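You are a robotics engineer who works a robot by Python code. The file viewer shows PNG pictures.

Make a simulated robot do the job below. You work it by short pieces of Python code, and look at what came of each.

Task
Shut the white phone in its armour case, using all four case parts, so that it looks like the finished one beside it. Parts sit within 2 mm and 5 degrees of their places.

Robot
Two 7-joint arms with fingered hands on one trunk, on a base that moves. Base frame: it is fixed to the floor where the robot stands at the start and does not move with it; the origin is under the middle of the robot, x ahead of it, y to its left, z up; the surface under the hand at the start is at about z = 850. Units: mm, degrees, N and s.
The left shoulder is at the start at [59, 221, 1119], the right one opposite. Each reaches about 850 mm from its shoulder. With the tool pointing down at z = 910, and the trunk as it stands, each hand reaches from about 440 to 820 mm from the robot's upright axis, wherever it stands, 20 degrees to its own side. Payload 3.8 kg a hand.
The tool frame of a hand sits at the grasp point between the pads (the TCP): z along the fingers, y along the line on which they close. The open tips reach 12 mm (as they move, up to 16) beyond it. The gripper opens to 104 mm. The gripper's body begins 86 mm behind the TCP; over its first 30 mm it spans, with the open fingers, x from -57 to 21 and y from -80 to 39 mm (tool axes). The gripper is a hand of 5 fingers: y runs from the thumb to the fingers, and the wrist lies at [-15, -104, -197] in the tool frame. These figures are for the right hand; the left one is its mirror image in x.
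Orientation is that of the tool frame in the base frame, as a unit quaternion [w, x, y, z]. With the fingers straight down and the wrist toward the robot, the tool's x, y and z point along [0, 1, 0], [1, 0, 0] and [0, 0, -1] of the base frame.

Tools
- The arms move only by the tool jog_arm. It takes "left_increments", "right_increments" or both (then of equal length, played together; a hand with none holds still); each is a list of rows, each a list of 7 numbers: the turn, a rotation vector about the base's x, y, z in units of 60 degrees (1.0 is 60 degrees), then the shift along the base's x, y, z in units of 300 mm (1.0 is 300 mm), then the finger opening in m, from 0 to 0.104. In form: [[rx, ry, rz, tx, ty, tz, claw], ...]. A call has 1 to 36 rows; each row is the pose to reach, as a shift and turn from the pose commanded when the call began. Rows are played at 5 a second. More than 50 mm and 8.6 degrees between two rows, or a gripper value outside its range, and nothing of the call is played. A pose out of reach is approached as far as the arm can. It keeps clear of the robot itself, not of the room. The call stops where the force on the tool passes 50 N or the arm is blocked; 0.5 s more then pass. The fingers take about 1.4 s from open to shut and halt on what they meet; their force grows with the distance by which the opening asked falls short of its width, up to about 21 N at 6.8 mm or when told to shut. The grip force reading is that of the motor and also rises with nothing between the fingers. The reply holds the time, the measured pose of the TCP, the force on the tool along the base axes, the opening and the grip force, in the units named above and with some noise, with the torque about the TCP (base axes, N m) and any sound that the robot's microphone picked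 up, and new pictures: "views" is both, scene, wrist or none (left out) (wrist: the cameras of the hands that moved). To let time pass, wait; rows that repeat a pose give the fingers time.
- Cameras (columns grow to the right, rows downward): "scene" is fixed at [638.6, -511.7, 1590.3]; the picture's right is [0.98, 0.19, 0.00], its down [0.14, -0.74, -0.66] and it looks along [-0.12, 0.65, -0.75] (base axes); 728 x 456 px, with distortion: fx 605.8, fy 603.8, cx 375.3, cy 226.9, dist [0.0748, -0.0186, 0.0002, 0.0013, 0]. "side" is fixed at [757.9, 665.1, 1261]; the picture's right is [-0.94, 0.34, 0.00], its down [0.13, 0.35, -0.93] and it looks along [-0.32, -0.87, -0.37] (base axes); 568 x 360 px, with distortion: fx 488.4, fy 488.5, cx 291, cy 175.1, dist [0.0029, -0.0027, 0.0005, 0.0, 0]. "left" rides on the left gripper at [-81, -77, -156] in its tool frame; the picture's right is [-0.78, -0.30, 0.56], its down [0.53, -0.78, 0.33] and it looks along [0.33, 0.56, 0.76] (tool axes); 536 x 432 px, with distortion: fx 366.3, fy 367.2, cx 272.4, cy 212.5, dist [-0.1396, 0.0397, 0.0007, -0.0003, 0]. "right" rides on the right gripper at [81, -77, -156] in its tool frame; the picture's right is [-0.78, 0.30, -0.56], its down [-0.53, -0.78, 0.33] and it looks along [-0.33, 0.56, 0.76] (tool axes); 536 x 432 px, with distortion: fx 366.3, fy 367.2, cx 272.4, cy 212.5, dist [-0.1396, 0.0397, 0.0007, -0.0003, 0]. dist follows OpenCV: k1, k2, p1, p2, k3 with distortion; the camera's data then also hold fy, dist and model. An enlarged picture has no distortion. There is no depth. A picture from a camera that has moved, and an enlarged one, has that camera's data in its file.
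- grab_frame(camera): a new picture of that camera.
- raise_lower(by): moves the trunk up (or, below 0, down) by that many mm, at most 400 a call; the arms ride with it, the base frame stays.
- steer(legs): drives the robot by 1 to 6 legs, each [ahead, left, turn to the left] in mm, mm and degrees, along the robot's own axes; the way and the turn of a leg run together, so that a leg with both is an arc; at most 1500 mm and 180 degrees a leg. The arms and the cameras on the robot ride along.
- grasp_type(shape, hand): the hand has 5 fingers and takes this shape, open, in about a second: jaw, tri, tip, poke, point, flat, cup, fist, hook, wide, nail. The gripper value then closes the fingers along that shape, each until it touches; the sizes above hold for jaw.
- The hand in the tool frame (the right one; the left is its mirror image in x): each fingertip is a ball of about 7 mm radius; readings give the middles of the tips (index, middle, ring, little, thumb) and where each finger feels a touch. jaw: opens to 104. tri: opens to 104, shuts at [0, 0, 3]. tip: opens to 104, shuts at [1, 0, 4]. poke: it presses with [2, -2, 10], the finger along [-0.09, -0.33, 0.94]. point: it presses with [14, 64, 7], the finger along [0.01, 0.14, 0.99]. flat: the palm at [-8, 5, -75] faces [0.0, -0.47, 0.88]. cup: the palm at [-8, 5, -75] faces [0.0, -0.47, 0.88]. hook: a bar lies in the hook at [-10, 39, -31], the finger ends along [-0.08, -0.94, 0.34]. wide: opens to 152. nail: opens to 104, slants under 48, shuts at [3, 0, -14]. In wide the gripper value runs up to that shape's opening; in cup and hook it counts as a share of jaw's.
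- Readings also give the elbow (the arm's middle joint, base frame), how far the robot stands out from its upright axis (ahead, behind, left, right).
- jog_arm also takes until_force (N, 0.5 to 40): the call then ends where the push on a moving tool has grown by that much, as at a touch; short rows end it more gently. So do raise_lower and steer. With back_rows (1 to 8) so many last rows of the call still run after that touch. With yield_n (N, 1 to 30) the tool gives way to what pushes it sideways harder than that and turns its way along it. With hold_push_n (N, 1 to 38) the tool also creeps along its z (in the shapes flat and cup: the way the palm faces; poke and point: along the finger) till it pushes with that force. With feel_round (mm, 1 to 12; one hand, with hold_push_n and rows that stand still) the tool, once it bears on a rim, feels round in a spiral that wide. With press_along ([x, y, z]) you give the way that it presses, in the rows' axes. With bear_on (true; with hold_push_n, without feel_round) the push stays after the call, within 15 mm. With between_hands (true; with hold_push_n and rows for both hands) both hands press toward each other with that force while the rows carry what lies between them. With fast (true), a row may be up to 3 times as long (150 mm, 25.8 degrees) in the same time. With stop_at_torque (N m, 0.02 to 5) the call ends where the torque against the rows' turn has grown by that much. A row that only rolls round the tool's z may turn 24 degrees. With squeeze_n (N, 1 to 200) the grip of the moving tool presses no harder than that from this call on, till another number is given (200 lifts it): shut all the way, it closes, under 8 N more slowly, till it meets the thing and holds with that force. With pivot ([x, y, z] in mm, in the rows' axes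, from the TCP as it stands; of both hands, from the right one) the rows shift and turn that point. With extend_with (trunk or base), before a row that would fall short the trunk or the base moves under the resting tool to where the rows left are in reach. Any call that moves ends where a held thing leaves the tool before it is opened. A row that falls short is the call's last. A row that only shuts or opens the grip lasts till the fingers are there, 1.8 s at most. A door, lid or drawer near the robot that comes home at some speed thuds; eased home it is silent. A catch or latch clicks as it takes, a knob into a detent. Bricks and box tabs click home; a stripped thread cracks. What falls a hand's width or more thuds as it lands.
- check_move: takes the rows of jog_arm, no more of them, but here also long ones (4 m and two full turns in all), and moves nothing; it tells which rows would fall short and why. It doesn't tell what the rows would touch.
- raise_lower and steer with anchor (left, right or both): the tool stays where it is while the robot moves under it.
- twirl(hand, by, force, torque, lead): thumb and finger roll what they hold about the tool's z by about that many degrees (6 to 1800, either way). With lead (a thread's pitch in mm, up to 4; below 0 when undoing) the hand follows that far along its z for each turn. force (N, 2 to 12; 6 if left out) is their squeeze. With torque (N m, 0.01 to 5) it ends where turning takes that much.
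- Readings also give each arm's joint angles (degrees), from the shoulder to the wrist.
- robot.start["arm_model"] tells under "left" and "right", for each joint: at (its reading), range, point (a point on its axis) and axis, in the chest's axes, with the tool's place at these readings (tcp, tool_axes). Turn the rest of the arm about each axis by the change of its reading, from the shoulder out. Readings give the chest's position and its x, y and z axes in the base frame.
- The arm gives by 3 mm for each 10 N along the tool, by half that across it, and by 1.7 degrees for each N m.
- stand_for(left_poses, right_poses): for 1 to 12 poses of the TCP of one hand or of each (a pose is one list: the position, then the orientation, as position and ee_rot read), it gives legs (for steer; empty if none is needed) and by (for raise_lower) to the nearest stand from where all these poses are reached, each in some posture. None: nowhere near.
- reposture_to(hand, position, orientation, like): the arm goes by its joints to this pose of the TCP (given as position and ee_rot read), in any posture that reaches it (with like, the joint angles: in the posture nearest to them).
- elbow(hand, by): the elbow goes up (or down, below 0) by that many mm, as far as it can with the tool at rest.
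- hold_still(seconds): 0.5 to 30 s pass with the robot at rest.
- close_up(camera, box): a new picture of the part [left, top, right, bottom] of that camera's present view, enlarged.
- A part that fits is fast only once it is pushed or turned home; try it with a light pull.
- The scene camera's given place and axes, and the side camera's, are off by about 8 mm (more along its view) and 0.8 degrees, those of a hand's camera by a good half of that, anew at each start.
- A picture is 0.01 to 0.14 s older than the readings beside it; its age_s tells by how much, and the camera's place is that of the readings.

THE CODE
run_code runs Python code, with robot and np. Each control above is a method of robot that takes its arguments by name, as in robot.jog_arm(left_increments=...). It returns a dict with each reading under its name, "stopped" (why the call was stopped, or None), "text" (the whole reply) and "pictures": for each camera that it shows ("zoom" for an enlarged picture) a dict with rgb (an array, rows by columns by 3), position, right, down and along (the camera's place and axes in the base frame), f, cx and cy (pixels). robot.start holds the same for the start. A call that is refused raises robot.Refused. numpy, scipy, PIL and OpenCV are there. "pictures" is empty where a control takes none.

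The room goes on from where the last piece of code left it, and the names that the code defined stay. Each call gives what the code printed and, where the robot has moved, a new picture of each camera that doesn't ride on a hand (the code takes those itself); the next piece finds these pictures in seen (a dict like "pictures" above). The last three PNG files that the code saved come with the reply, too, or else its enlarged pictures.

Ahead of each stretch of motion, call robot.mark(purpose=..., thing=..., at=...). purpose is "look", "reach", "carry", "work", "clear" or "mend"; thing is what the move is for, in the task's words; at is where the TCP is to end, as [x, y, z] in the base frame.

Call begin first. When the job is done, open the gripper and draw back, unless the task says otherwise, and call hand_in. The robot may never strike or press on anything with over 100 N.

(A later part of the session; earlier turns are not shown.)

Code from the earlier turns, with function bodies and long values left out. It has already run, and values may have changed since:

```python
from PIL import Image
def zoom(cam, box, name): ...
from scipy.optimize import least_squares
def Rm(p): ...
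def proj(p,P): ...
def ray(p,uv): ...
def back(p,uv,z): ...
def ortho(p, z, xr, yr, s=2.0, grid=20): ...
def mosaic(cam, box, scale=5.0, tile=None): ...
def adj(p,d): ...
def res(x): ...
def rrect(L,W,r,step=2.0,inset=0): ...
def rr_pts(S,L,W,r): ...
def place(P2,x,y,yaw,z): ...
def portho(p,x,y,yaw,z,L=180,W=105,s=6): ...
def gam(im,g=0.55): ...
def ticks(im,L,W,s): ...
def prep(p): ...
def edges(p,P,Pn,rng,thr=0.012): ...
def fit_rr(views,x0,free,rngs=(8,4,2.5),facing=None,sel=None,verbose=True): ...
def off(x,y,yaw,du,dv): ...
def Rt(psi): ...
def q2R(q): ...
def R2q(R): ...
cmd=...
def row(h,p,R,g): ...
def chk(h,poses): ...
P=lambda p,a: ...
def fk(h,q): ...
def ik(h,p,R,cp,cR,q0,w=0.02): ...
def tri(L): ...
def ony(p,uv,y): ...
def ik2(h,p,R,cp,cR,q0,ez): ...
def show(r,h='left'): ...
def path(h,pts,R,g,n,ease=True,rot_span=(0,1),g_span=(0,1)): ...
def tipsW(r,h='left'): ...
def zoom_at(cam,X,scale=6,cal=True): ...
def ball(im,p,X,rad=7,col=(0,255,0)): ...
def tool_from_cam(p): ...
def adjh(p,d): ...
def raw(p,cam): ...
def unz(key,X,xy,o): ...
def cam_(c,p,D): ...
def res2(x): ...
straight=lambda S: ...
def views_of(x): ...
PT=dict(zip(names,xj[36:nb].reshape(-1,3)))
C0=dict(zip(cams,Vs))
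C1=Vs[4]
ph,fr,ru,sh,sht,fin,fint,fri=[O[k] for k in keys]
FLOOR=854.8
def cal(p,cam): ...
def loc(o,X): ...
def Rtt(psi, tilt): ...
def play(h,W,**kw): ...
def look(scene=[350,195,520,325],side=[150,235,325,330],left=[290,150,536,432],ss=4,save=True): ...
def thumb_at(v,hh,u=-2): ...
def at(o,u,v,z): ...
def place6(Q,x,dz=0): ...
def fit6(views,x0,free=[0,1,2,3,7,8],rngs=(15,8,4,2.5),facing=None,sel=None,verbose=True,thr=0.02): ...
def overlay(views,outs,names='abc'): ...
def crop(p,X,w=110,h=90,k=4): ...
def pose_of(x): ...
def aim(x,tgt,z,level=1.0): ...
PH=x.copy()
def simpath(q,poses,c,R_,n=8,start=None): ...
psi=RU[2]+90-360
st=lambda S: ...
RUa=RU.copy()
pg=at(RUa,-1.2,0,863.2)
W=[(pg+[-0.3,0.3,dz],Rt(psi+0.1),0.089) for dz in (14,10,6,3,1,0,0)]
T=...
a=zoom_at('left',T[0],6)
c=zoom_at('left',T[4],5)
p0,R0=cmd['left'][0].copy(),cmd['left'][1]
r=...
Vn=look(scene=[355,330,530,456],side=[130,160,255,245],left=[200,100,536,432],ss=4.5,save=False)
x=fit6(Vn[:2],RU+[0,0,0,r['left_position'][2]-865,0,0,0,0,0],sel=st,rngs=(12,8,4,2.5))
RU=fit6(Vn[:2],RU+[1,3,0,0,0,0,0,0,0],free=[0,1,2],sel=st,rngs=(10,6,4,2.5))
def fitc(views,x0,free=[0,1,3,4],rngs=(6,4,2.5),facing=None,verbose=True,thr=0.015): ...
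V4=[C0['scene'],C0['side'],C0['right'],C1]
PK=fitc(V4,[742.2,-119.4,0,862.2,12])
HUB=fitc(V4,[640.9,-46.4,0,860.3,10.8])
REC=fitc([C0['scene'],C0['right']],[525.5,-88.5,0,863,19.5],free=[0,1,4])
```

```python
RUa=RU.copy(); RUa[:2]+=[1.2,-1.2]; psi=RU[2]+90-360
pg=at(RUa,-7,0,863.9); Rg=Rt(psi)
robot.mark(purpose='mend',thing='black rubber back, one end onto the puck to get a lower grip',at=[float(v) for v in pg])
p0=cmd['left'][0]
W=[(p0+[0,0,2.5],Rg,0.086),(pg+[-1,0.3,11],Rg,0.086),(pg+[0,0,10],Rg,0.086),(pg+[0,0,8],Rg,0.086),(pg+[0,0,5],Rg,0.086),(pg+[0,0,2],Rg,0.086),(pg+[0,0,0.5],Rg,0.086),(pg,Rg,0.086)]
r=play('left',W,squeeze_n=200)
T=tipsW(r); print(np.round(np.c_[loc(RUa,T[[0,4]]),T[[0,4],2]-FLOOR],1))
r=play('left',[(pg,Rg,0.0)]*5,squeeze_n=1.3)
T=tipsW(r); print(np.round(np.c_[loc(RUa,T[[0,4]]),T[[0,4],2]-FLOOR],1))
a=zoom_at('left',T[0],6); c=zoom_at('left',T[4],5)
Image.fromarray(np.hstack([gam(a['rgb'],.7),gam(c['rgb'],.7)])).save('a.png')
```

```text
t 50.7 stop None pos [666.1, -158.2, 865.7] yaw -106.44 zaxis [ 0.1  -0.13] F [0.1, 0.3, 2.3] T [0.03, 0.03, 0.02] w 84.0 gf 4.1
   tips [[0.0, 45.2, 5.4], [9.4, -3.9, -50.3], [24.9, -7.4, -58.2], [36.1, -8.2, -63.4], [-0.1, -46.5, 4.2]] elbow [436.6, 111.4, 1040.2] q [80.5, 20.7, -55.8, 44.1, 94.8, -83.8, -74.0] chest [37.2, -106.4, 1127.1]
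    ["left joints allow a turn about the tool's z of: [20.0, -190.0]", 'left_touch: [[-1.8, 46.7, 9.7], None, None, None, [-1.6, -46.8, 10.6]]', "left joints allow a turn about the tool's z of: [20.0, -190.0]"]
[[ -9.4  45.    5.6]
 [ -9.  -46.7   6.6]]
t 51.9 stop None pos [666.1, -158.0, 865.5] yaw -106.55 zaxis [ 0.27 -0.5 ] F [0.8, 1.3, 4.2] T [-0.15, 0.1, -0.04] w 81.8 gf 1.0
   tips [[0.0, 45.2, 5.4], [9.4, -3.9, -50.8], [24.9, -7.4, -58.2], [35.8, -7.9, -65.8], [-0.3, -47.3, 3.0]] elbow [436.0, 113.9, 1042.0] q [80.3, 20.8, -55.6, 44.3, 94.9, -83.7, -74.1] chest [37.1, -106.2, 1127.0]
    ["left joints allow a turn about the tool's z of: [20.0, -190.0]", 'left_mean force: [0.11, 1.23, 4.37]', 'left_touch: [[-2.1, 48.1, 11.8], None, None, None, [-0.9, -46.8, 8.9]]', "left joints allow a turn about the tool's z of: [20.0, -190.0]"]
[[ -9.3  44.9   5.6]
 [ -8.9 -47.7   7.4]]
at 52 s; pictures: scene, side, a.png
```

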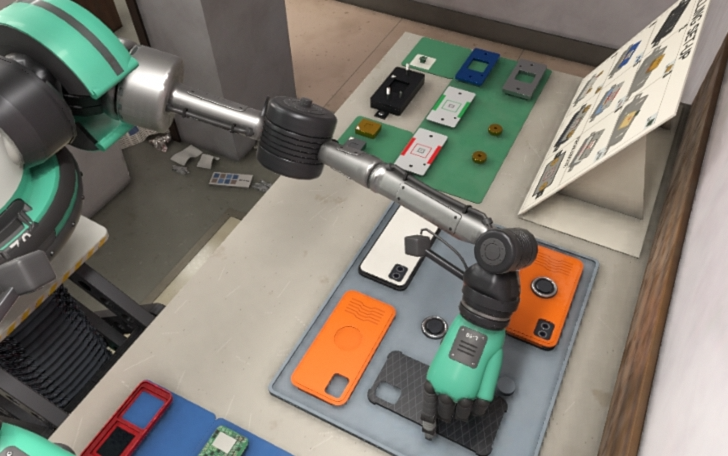

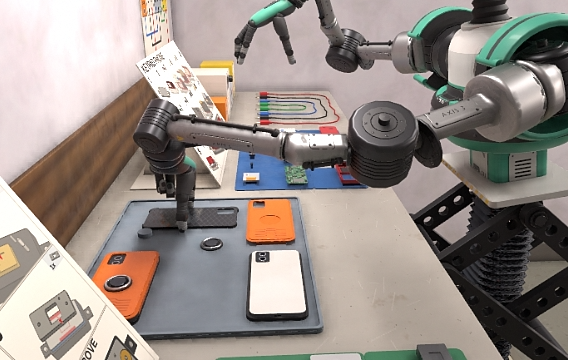

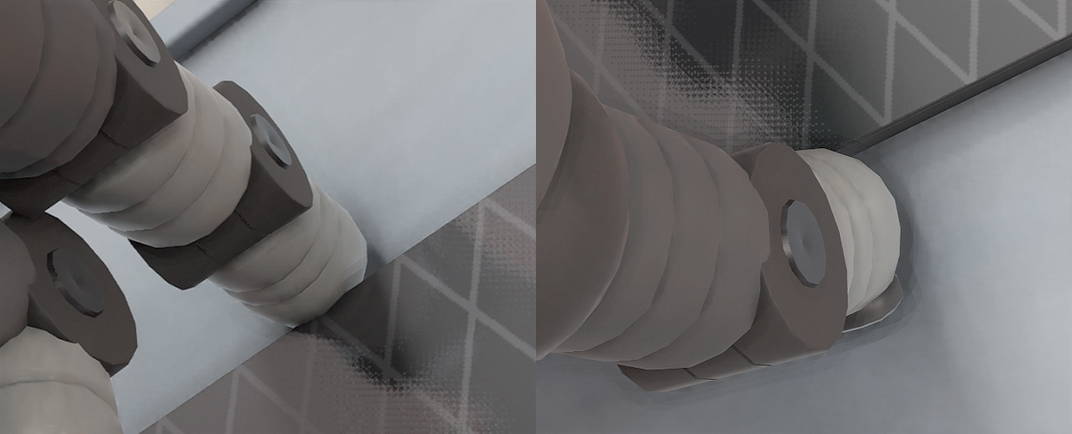

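```python
d=at(RUa,6,-37.5,0)-at(RUa,0,0,0)
robot.mark(purpose='mend',thing='black rubber back, one end onto the puck to get a lower grip',at=[float(v) for v in pg+d+[0,0,6]])
W=[(pg+d*s_+[0,0,dz],Rg,0.0) for s_,dz in [(0,1.2),(0,2.0),(0,8.5),(0.06,12.5),(0.5,12.5),(0.92,12),(1,8.5),(1,6.2)]]
r=play('left',W)
Vn=look(scene=[355,300,530,456],side=[130,160,255,250],left=[200,100,536,432],ss=4.5)
```

```text
t 53.3 stop stopped in row 5 (left hand): the held thing left the tool; the commanded pose is now the measured one pos [665.0, -157.1, 871.9] yaw -106.55 zaxis [ 0.11 -0.02] F [-0.7, 0.4, 1.4] T [-0.02, 0.03, 0.0] w 70.8 gf 0.0
   tips [[-0.8, 44.3, 3.5], [9.9, -3.5, -47.2], [24.5, -6.7, -54.9], [37.2, -7.9, -62.0], [-0.2, -41.1, 3.0]] elbow [434.5, 115.8, 1041.2] q [80.5, 21.4, -55.4, 45.7, 94.6, -84.3, -72.9] chest [37.7, -106.5, 1127.0]
    ["left joints allow a turn about the tool's z of: [20.0, -190.0]", 'stopped in row 5 (left hand): the held thing left the tool; the commanded pose is now the measured one', "left joints allow a turn about the tool's z of: [20.0, -190.0]"]
at 54 s; pictures: scene, side, a.png, b.png, c.png
```

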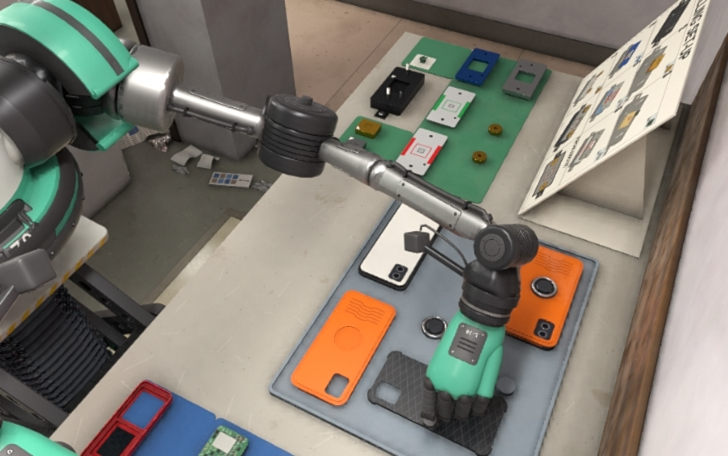

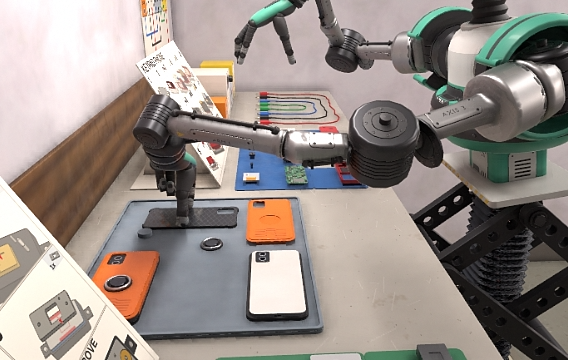

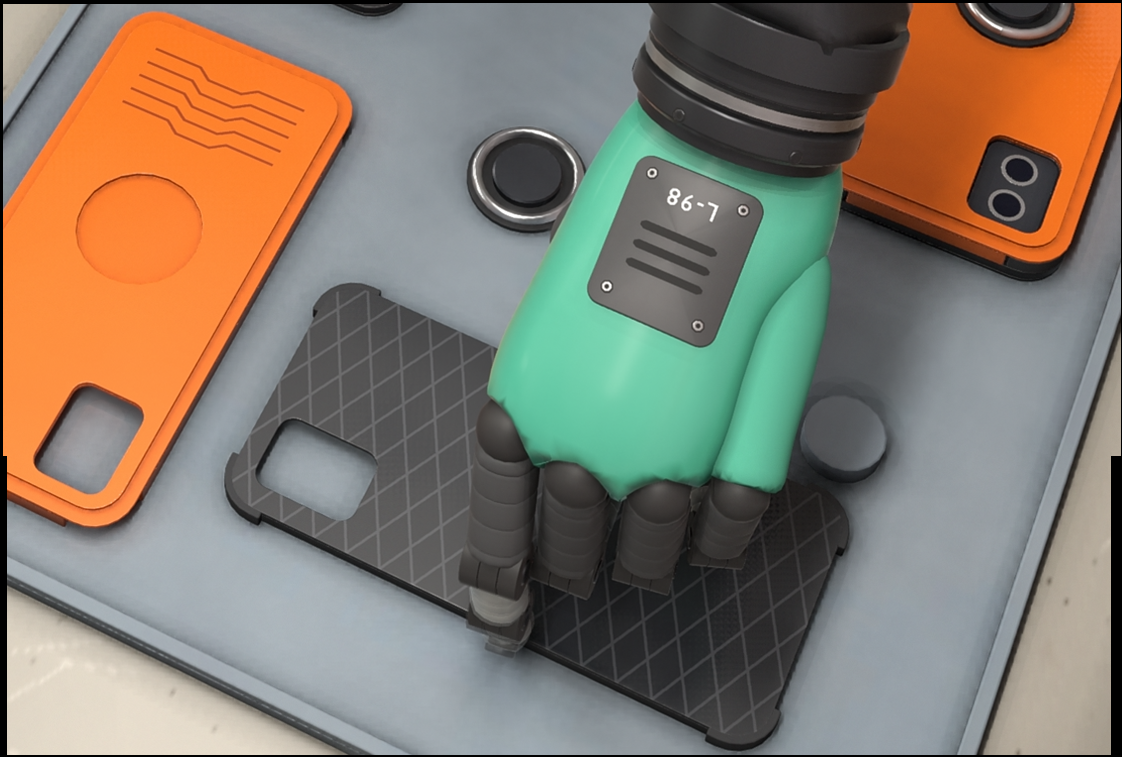

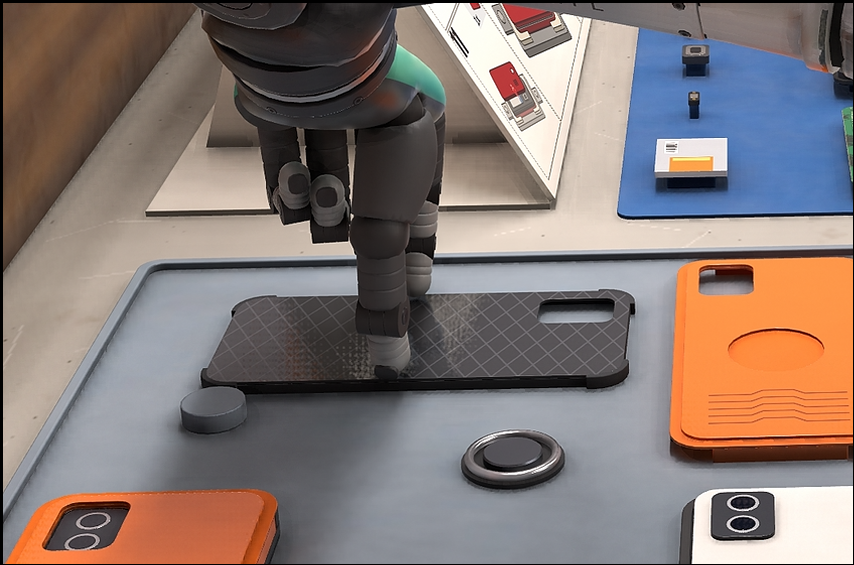

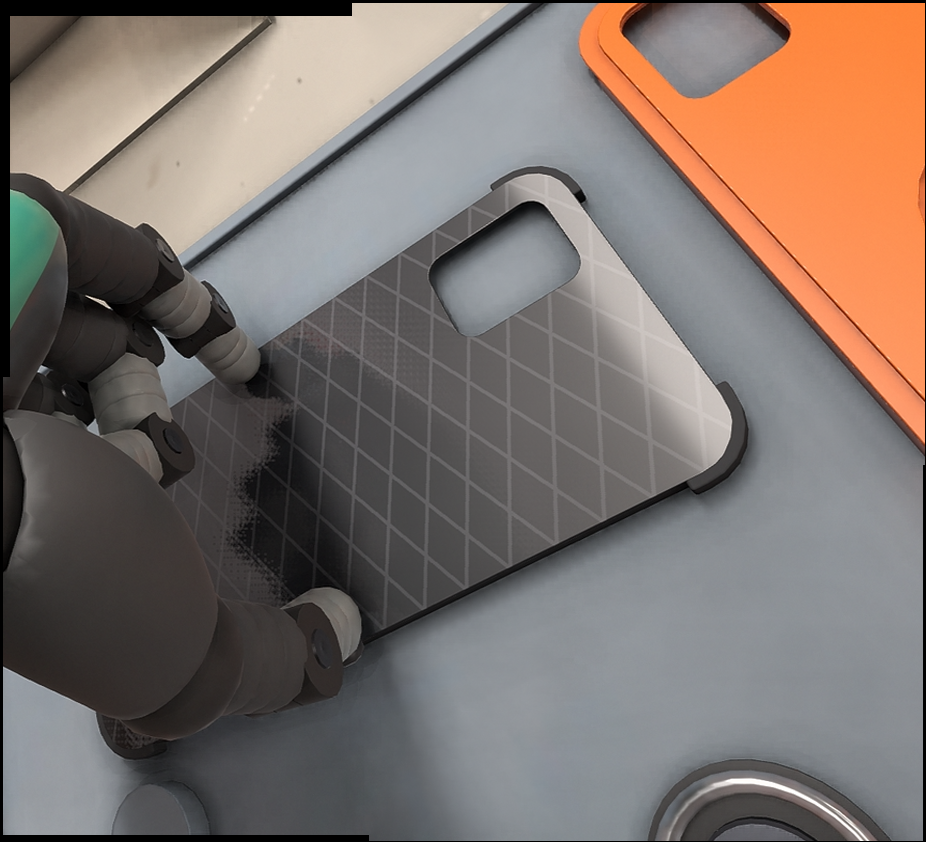

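```python
RU=fit6(Vn[:2],RU,free=[0,1,2],sel=st,rngs=(10,6,4,2.5))
xb=fit6(Vn[2:],RU+[1.2,-1,0,0,0,0,0,0,0],free=[0,1,2],sel=st,rngs=(10,6,4,2.5))
# camera hole
hole=fit_rr([C0['scene'],C0['side'],C0['right']],[*off(*ru[:3],60,20.3),ru[2],ru[3],31.2,23.4,5],[0,1,4,5,6],facing=1,rngs=(5,3,2))
print('hole in rubber frame',loc(ru,hole[:2]))
RUa=RU.copy(); RUa[:2]+=[1.2,-1.2]; psi=RU[2]+90-360; Rg=Rt(psi)
robot.mark(purpose='mend',thing='black rubber back, nail pinch between its camera hole and its side',at=[float(v) for v in at(RUa,55,-15.3,850)])
r=play('left',path('left',[cmd['left'][0]+[0,0,12],at(RUa,55,-15.3,885)],Rg,0.08,5),squeeze_n=200)
r=robot.grasp_type(shape='nail',hand='left'); show(r); cmd['left'][2]=0.104
r=play('left',[(at(RUa,55,-15.3,z),Rg,0.048) for z in (884,883,882,881,880,880)])
T=tipsW(r); print(np.round(np.c_[loc(RUa,T[[0,4]]),T[[0,4],2]-FLOOR],1))
a=zoom_at('left',T[[0,4]].mean(0),2.5); b=zoom_at('scene',T[[0,4]].mean(0),6); c=zoom_at('side',T[[0,4]].mean(0),6)
for p,n in zip((a,b,c),'abc'):
    im=gam(p['rgb'],.7)
    for Y in T[[0,4]]: ball(im,p,Y,col=(255,0,255))
    Image.fromarray(im).resize((im.shape[1]*2,im.shape[0]*2),Image.LANCZOS).save(n+'.png')
```

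```text
[ 655.61 -154.76  163.13  860.28    0.      0.  ] n 257 med 0.23
[ 657.78 -156.91  163.13  860.28    0.      0.  ] n 103 med 0.25
[ 592.05 -158.47  163.53  860.28   31.49   23.34    5.16] n 73 med 0.25
hole in rubber frame [60.01350476 19.99651855]
t 55.4 stop None pos [607.9, -126.6, 885.5] yaw -107.02 zaxis [ 0.1  -0.13] F [-0.5, 0.4, -0.5] T [-0.01, 0.01, -0.01] w 78.2 gf 0.0
   tips [[-0.5, 45.6, 3.9], [9.9, -3.5, -47.2], [24.5, -6.7, -54.9], [36.3, -9.0, -62.3], [-0.2, -46.9, 2.9]] elbow [415.6, 194.1, 1015.9] q [71.9, 35.9, -52.3, 74.0, 96.2, -83.6, -61.1] chest [37.6, -106.4, 1127.0]
    ["left joints allow a turn about the tool's z of: [80.0, -230.0]", "left joints allow a turn about the tool's z of: [80.0, -230.0]"]
t 56.3 stop None pos [608.1, -126.9, 885.6] yaw -107.02 zaxis [-0.03 -0.23] F [0.7, -0.1, 0.5] T [0.0, -0.02, -0.02] w 97.1 gf 0.0
   tips [[0.1, 57.2, 3.2], [9.9, -3.5, -47.2], [24.5, -6.7, -54.9], [36.3, -9.0, -62.3], [0.1, -59.0, 1.8]] elbow [417.9, 191.7, 1015.4] q [72.0, 35.8, -52.3, 73.8, 96.2, -83.7, -61.2] chest [37.6, -106.5, 1127.0]
t 58.0 stop None pos [608.8, -125.2, 881.9] yaw -107.02 zaxis [-0.02 -0.11] F [-0.1, 1.0, -0.1] T [-0.03, -0.02, -0.01] w 49.6 gf 0.2
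   tips [[-0.9, 31.0, -12.8], [9.9, -3.5, -47.2], [24.5, -6.7, -54.9], [36.3, -9.0, -62.3], [-1.0, -30.9, -12.5]] elbow [416.3, 193.6, 1013.7] q [71.5, 35.9, -52.3, 73.6, 96.1, -83.4, -61.7] chest [37.6, -106.5, 1127.0]
    ["left joints allow a turn about the tool's z of: [80.0, -230.0]", "left joints allow a turn about the tool's z of: [80.0, -230.0]"]
[[ 55.9  15.5  40. ]
 [ 55.8 -46.4  39.5]]
at 58 s; pictures: scene, side, a.png, b.png, c.png
```

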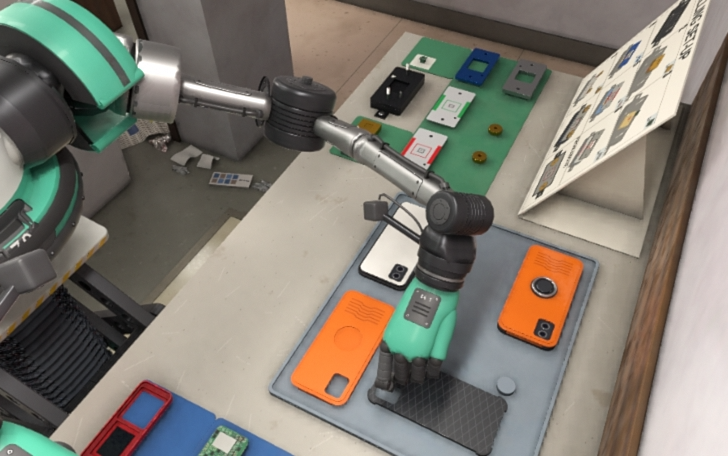

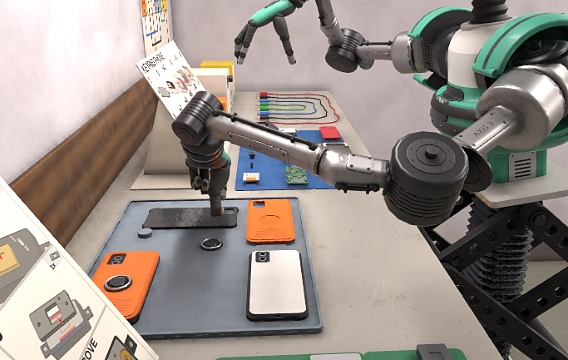

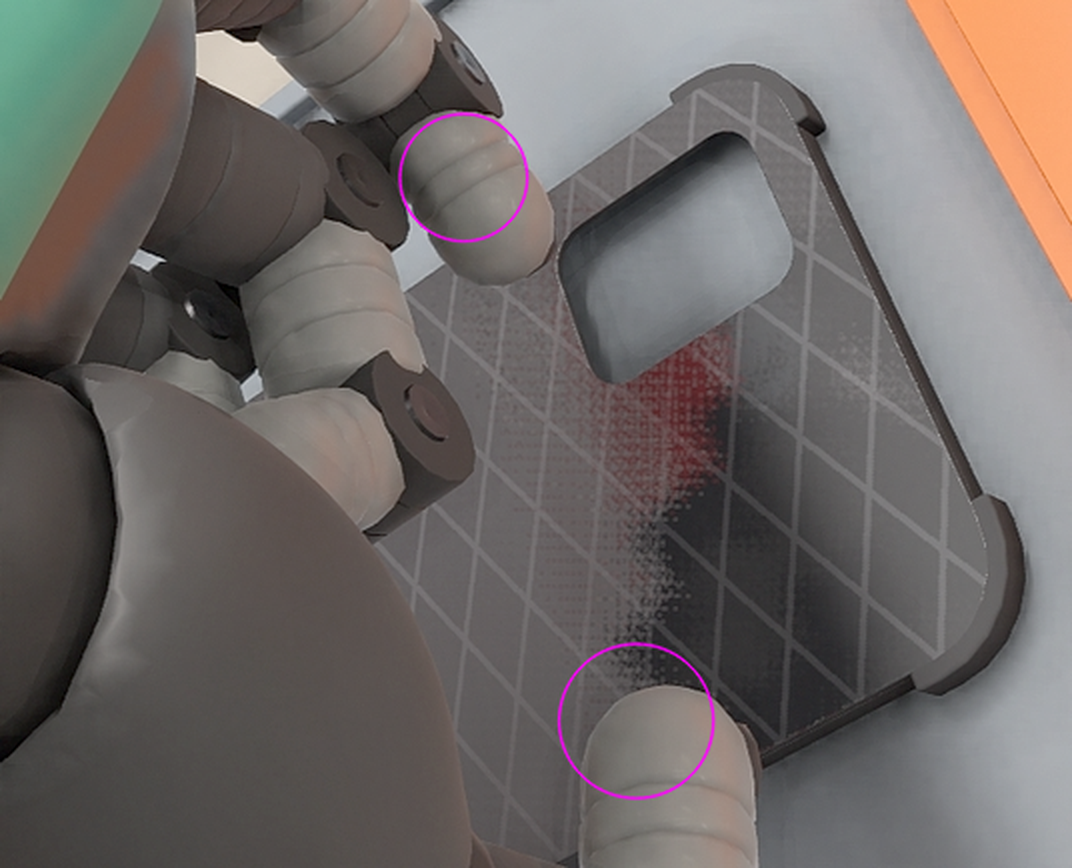

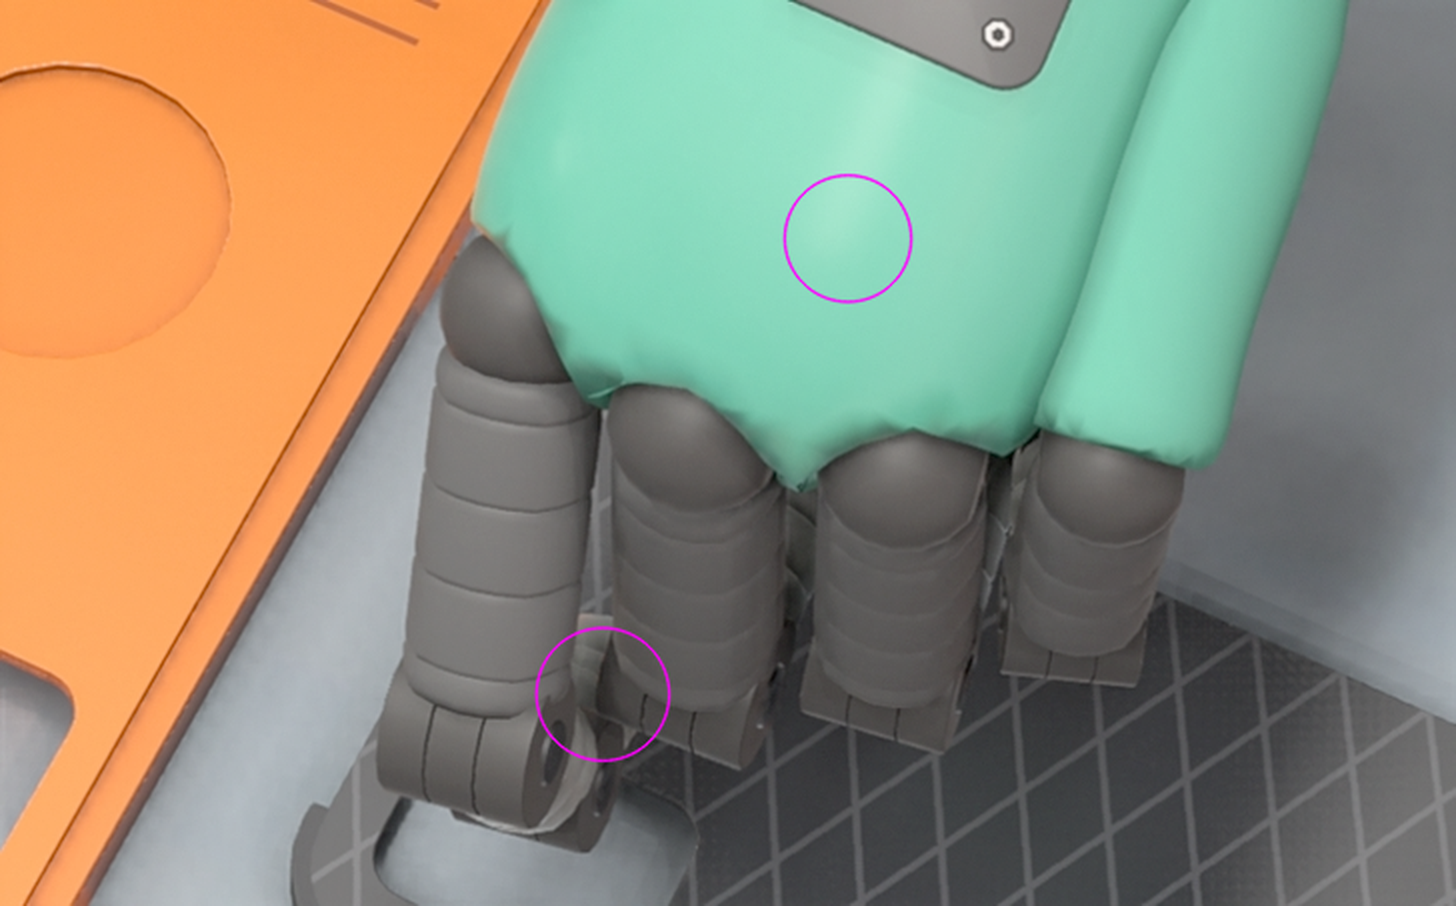

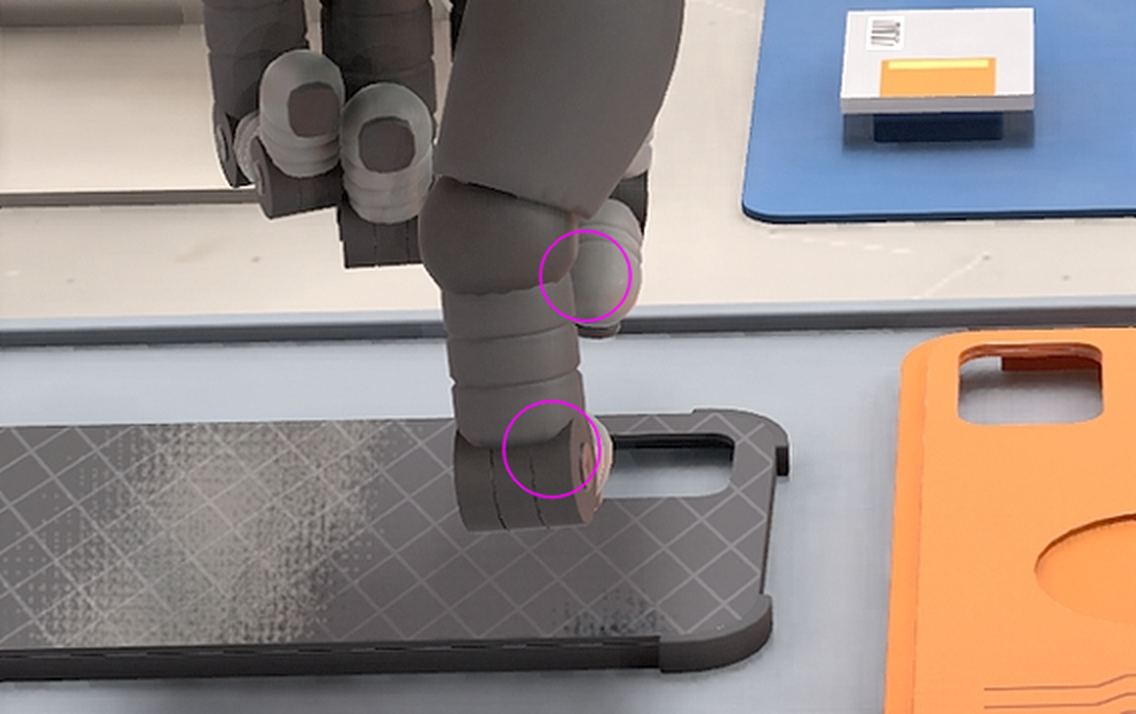

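```python
Vl=cal(mosaic('left',[180,130,480,400],2.5),'left')
xb=fit6([Vl],RU+[2,-2,0,0,0,0,0,0,0],free=[0,1,2],sel=st,rngs=(12,8,4,2.5))
im=gam(Vl['rgb'],.7); Vl2=dict(Vl,rgb=im)
for Y in T[[0,4]]: ball(im,Vl,Y,col=(255,0,255))
overlay([Vl2],[(xb,(0,255,0))])
print(np.round(loc(xb,T[[0,4]]),1))
```

```text
[ 656.6  -155.88  163.06  860.28    0.      0.  ] n 47 med 0.01
[[ 55.6  15.6]
 [ 55.6 -46.3]]
at 58 s; pictures: a.png
```

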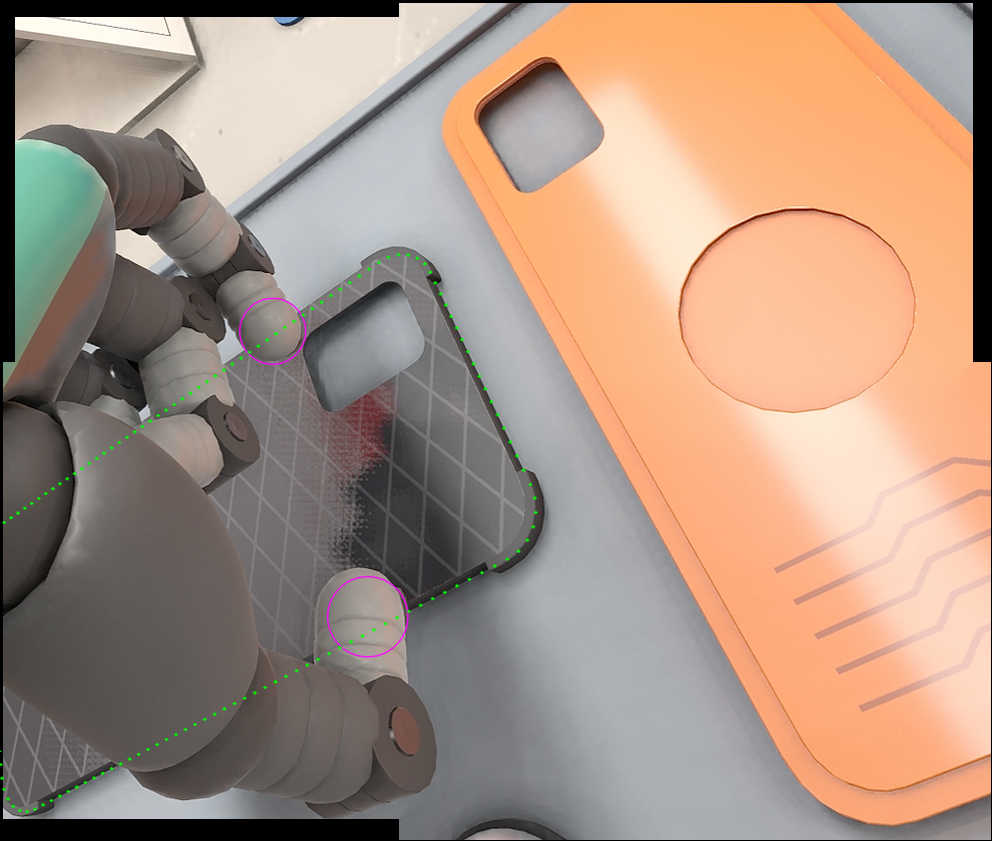

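```python
pg=at(RUa,54.3,-15.3,849)
W=[(np.array([pg[0],pg[1],z]),Rg,0.048) for z in (875,870,865,860,856,853,851,849.5,848,847)]
r=play('left',W,until_force=2.5)
T=tipsW(r); print(np.round(np.c_[loc(RUa,T[[0,4]]),T[[0,4],2]-FLOOR],1))
def tipviews(r,idx=(0,4),s=5):
    T=tipsW(r); ims=[gam(zoom_at('left',T[i]+[0,0,-4],s)['rgb'],.65) for i in idx]
    Image.fromarray(np.hstack(ims)).resize((1608,651),Image.LANCZOS).save('a.png')
    p=zoom_at('side',T[list(idx)].mean(0),4); Image.fromarray(gam(p['rgb'],.7)).resize((1136,714),Image.LANCZOS).save('b.png')
tipviews(r)
```

```text
t 60.1 stop None pos [609.0, -125.8, 849.3] yaw -107.02 zaxis [-0.03 -0.23] F [-0.7, 1.0, 2.7] T [0.02, 0.0, -0.03] w 48.0 gf 0.0
   tips [[-1.1, 31.0, -13.5], [9.9, -3.5, -47.2], [24.5, -6.7, -54.9], [36.3, -9.0, -62.3], [-0.2, -31.4, -14.1]] elbow [413.2, 190.6, 1002.8] q [68.8, 35.1, -52.8, 71.9, 95.0, -81.1, -64.4] chest [37.5, -106.4, 1127.0]
    ["left joints allow a turn about the tool's z of: [70.0, -230.0]", 'left_touch: [[-5.5, 27.8, -5.7], None, None, None, [3.1, -26.1, -6.0]]', "left joints allow a turn about the tool's z of: [70.0, -230.0]"]
[[ 55.7  16.    8.1]
 [ 54.6 -46.4   8.5]]
at 60 s; pictures: scene, side, a.png, b.png
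```

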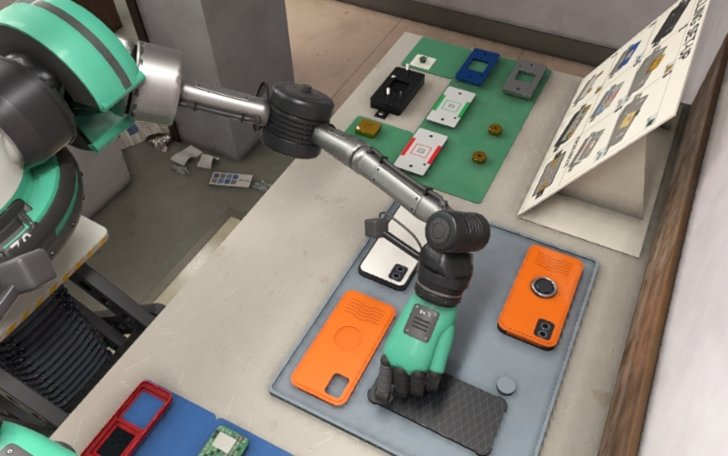

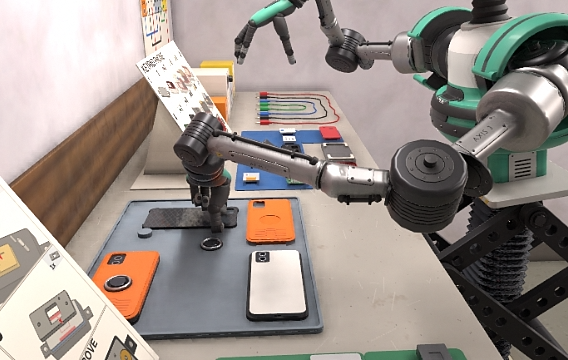

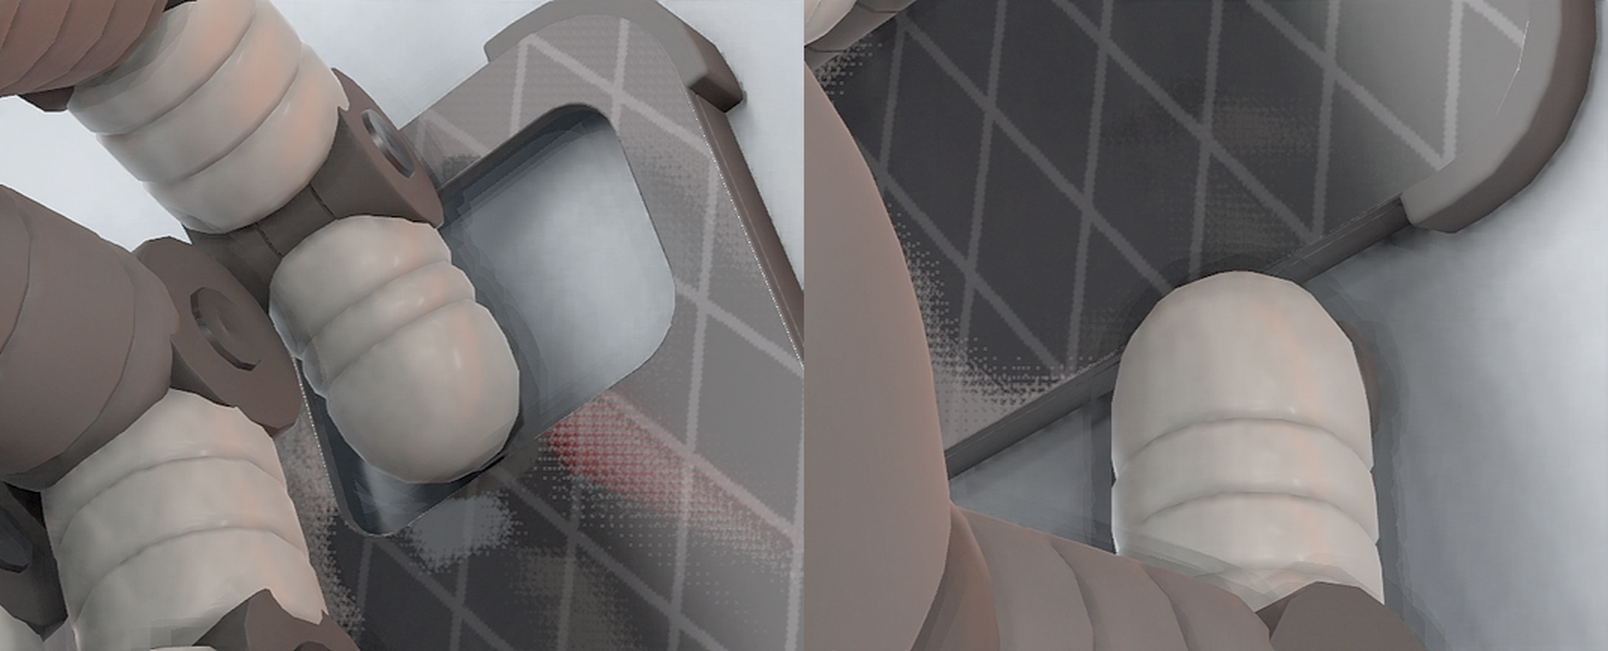

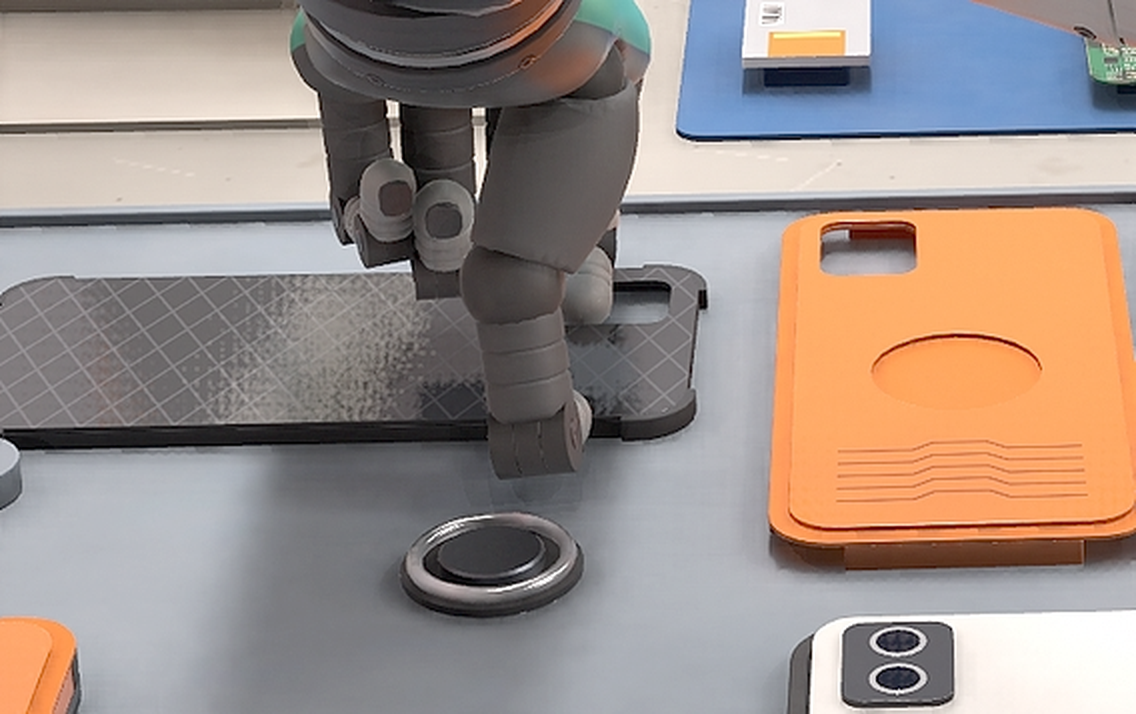

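```python
p0=np.array([pg[0],pg[1],848.2])
r=play('left',[(p0,Rg,0.0)]*4,squeeze_n=12)
robot.mark(purpose='carry',thing='black rubber back onto the phone',at=[float(v) for v in at(PH,54.3,-15.3,858)])
r=play('left',[(p0+[0,0,dz],Rg,0.0) for dz in (1,2,3,3.5,4,4,4,4)])
T=tipsW(r); print(np.round(np.c_[loc(RUa,T[[0,4]]),T[[0,4],2]-FLOOR],1))
tipviews(r)
```

```text
t 61.3 stop None pos [608.5, -125.9, 849.1] yaw -107.02 zaxis [-0.03 -0.23] F [0.5, 0.1, 2.1] T [-0.03, -0.01, 0.03] w 42.5 gf 4.9
   tips [[-2.0, 27.0, -13.9], [8.7, -3.3, -51.2], [24.8, -5.8, -60.1], [36.7, -6.2, -65.2], [-1.4, -28.9, -15.4]] elbow [411.4, 190.9, 1005.6] q [68.7, 35.2, -52.7, 72.1, 94.9, -81.0, -64.3] chest [37.5, -106.5, 1127.0]
    ["left joints allow a turn about the tool's z of: [70.0, -230.0]", 'left_mean force: [0.63, -0.58, 2.21]', 'left_touch: [[-1.3, 24.5, -12.2], None, None, None, [0.1, -23.2, -8.8]]', "left joints allow a turn about the tool's z of: [70.0, -230.0]"]
t 63.0 stop None pos [607.4, -125.1, 852.9] yaw -107.02 zaxis [-0.02 -0.11] F [0.3, 0.6, 0.1] T [-0.01, 0.01, 0.0] w 41.6 gf 5.1
   tips [[-2.0, 27.0, -13.9], [9.2, -4.1, -53.6], [24.8, -5.8, -60.1], [35.8, -7.1, -65.7], [-0.2, -27.8, -15.7]] elbow [411.1, 189.9, 1009.2] q [69.8, 35.7, -54.1, 72.4, 96.1, -80.6, -63.9] chest [37.6, -106.5, 1126.9]
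    ["left joints allow a turn about the tool's z of: [70.0, -230.0]", 'left_mean force: [0.1, 0.09, 0.05]', 'left_touch: [[0.0, 24.0, -9.7], None, None, None, [2.0, -23.4, -7.6]]', "left joints allow a turn about the tool's z of: [70.0, -230.0]"]
[[ 58.3  11.8  12.1]
 [ 56.4 -43.   13.7]]
at 63 s; pictures: scene, side, a.png, b.png
```

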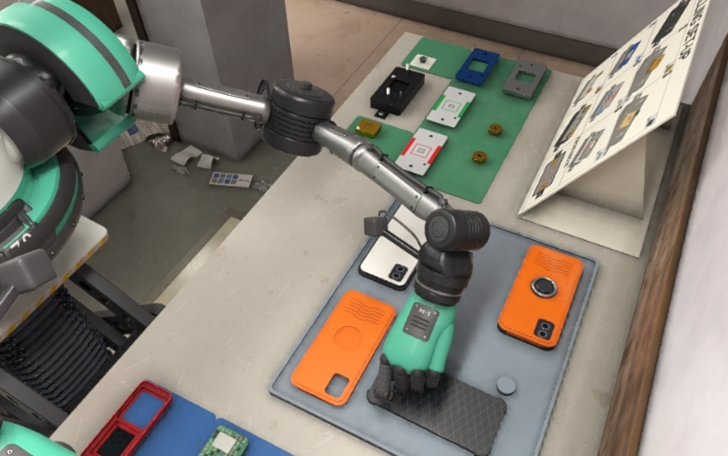

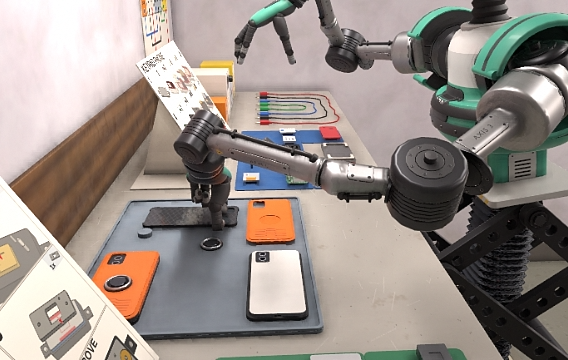

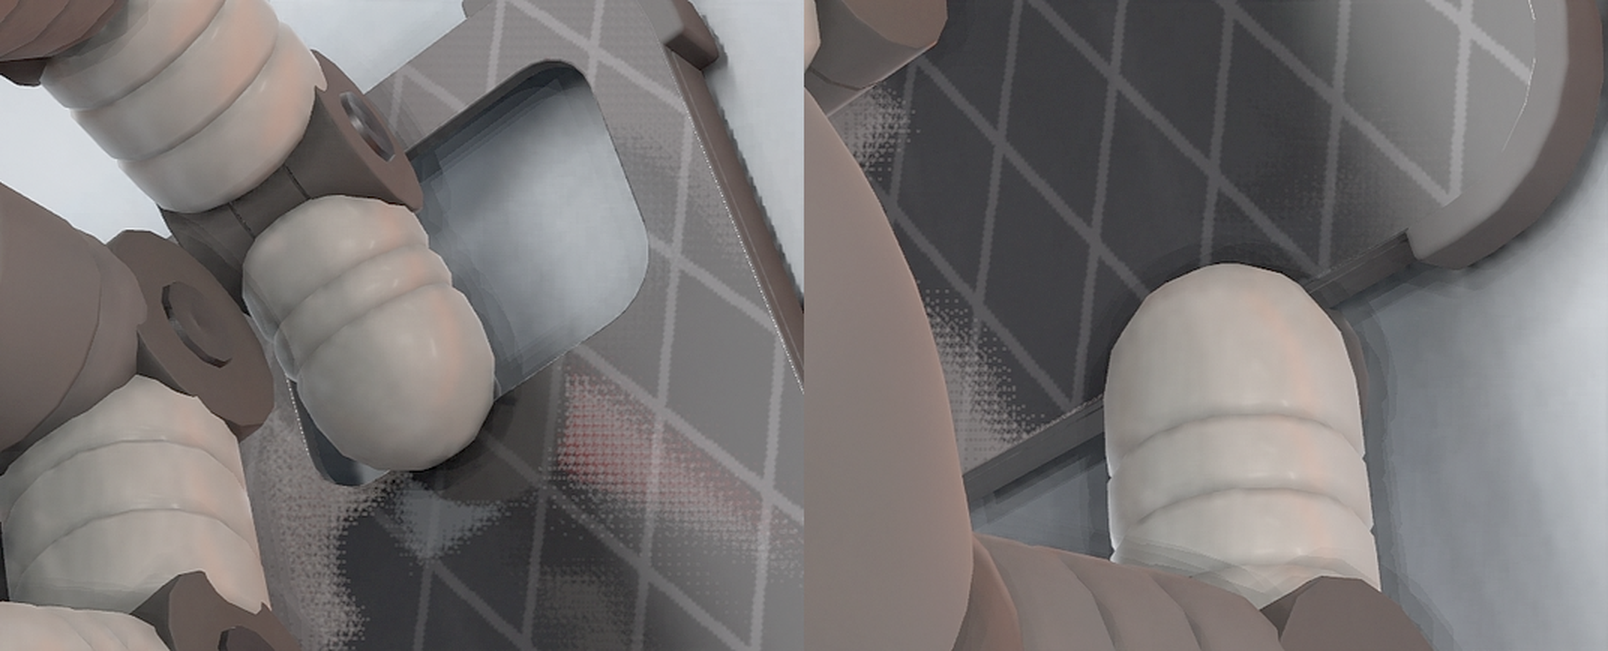

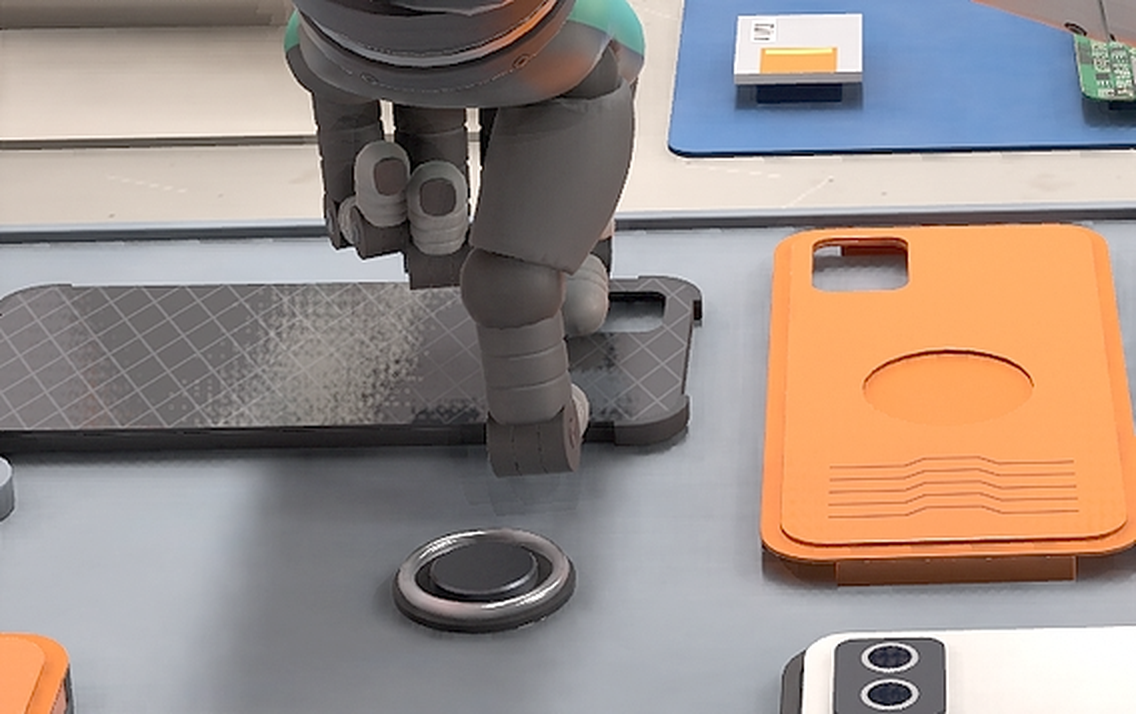

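```python
r=play('left',[(p0+[0,0,dz],Rg,0.0) for dz in (6,9,13,17,19,20)])
Vn=look(scene=[355,300,530,456],side=[130,160,255,250],left=[200,100,536,432],ss=4.5)
```

```text
t 64.6 stop None pos [608.3, -125.4, 868.9] yaw -107.02 zaxis [-0.03 -0.23] F [-1.3, -0.6, -0.2] T [0.02, 0.01, 0.01] w 41.6 gf 4.8
   tips [[-2.0, 27.0, -13.9], [9.2, -4.1, -53.6], [24.8, -5.8, -60.1], [35.8, -7.1, -65.7], [-0.2, -27.8, -15.7]] elbow [415.2, 192.8, 1011.2] q [71.0, 36.0, -53.5, 73.2, 96.4, -82.0, -62.6] chest [37.7, -106.5, 1126.9]
    ["left joints allow a turn about the tool's z of: [80.0, -230.0]", 'left_touch: [[0.0, 24.6, -9.2], None, None, None, [2.0, -22.8, -6.9]]', "left joints allow a turn about the tool's z of: [80.0, -230.0]"]
at 65 s; pictures: scene, side, a.png, b.png, c.png
```

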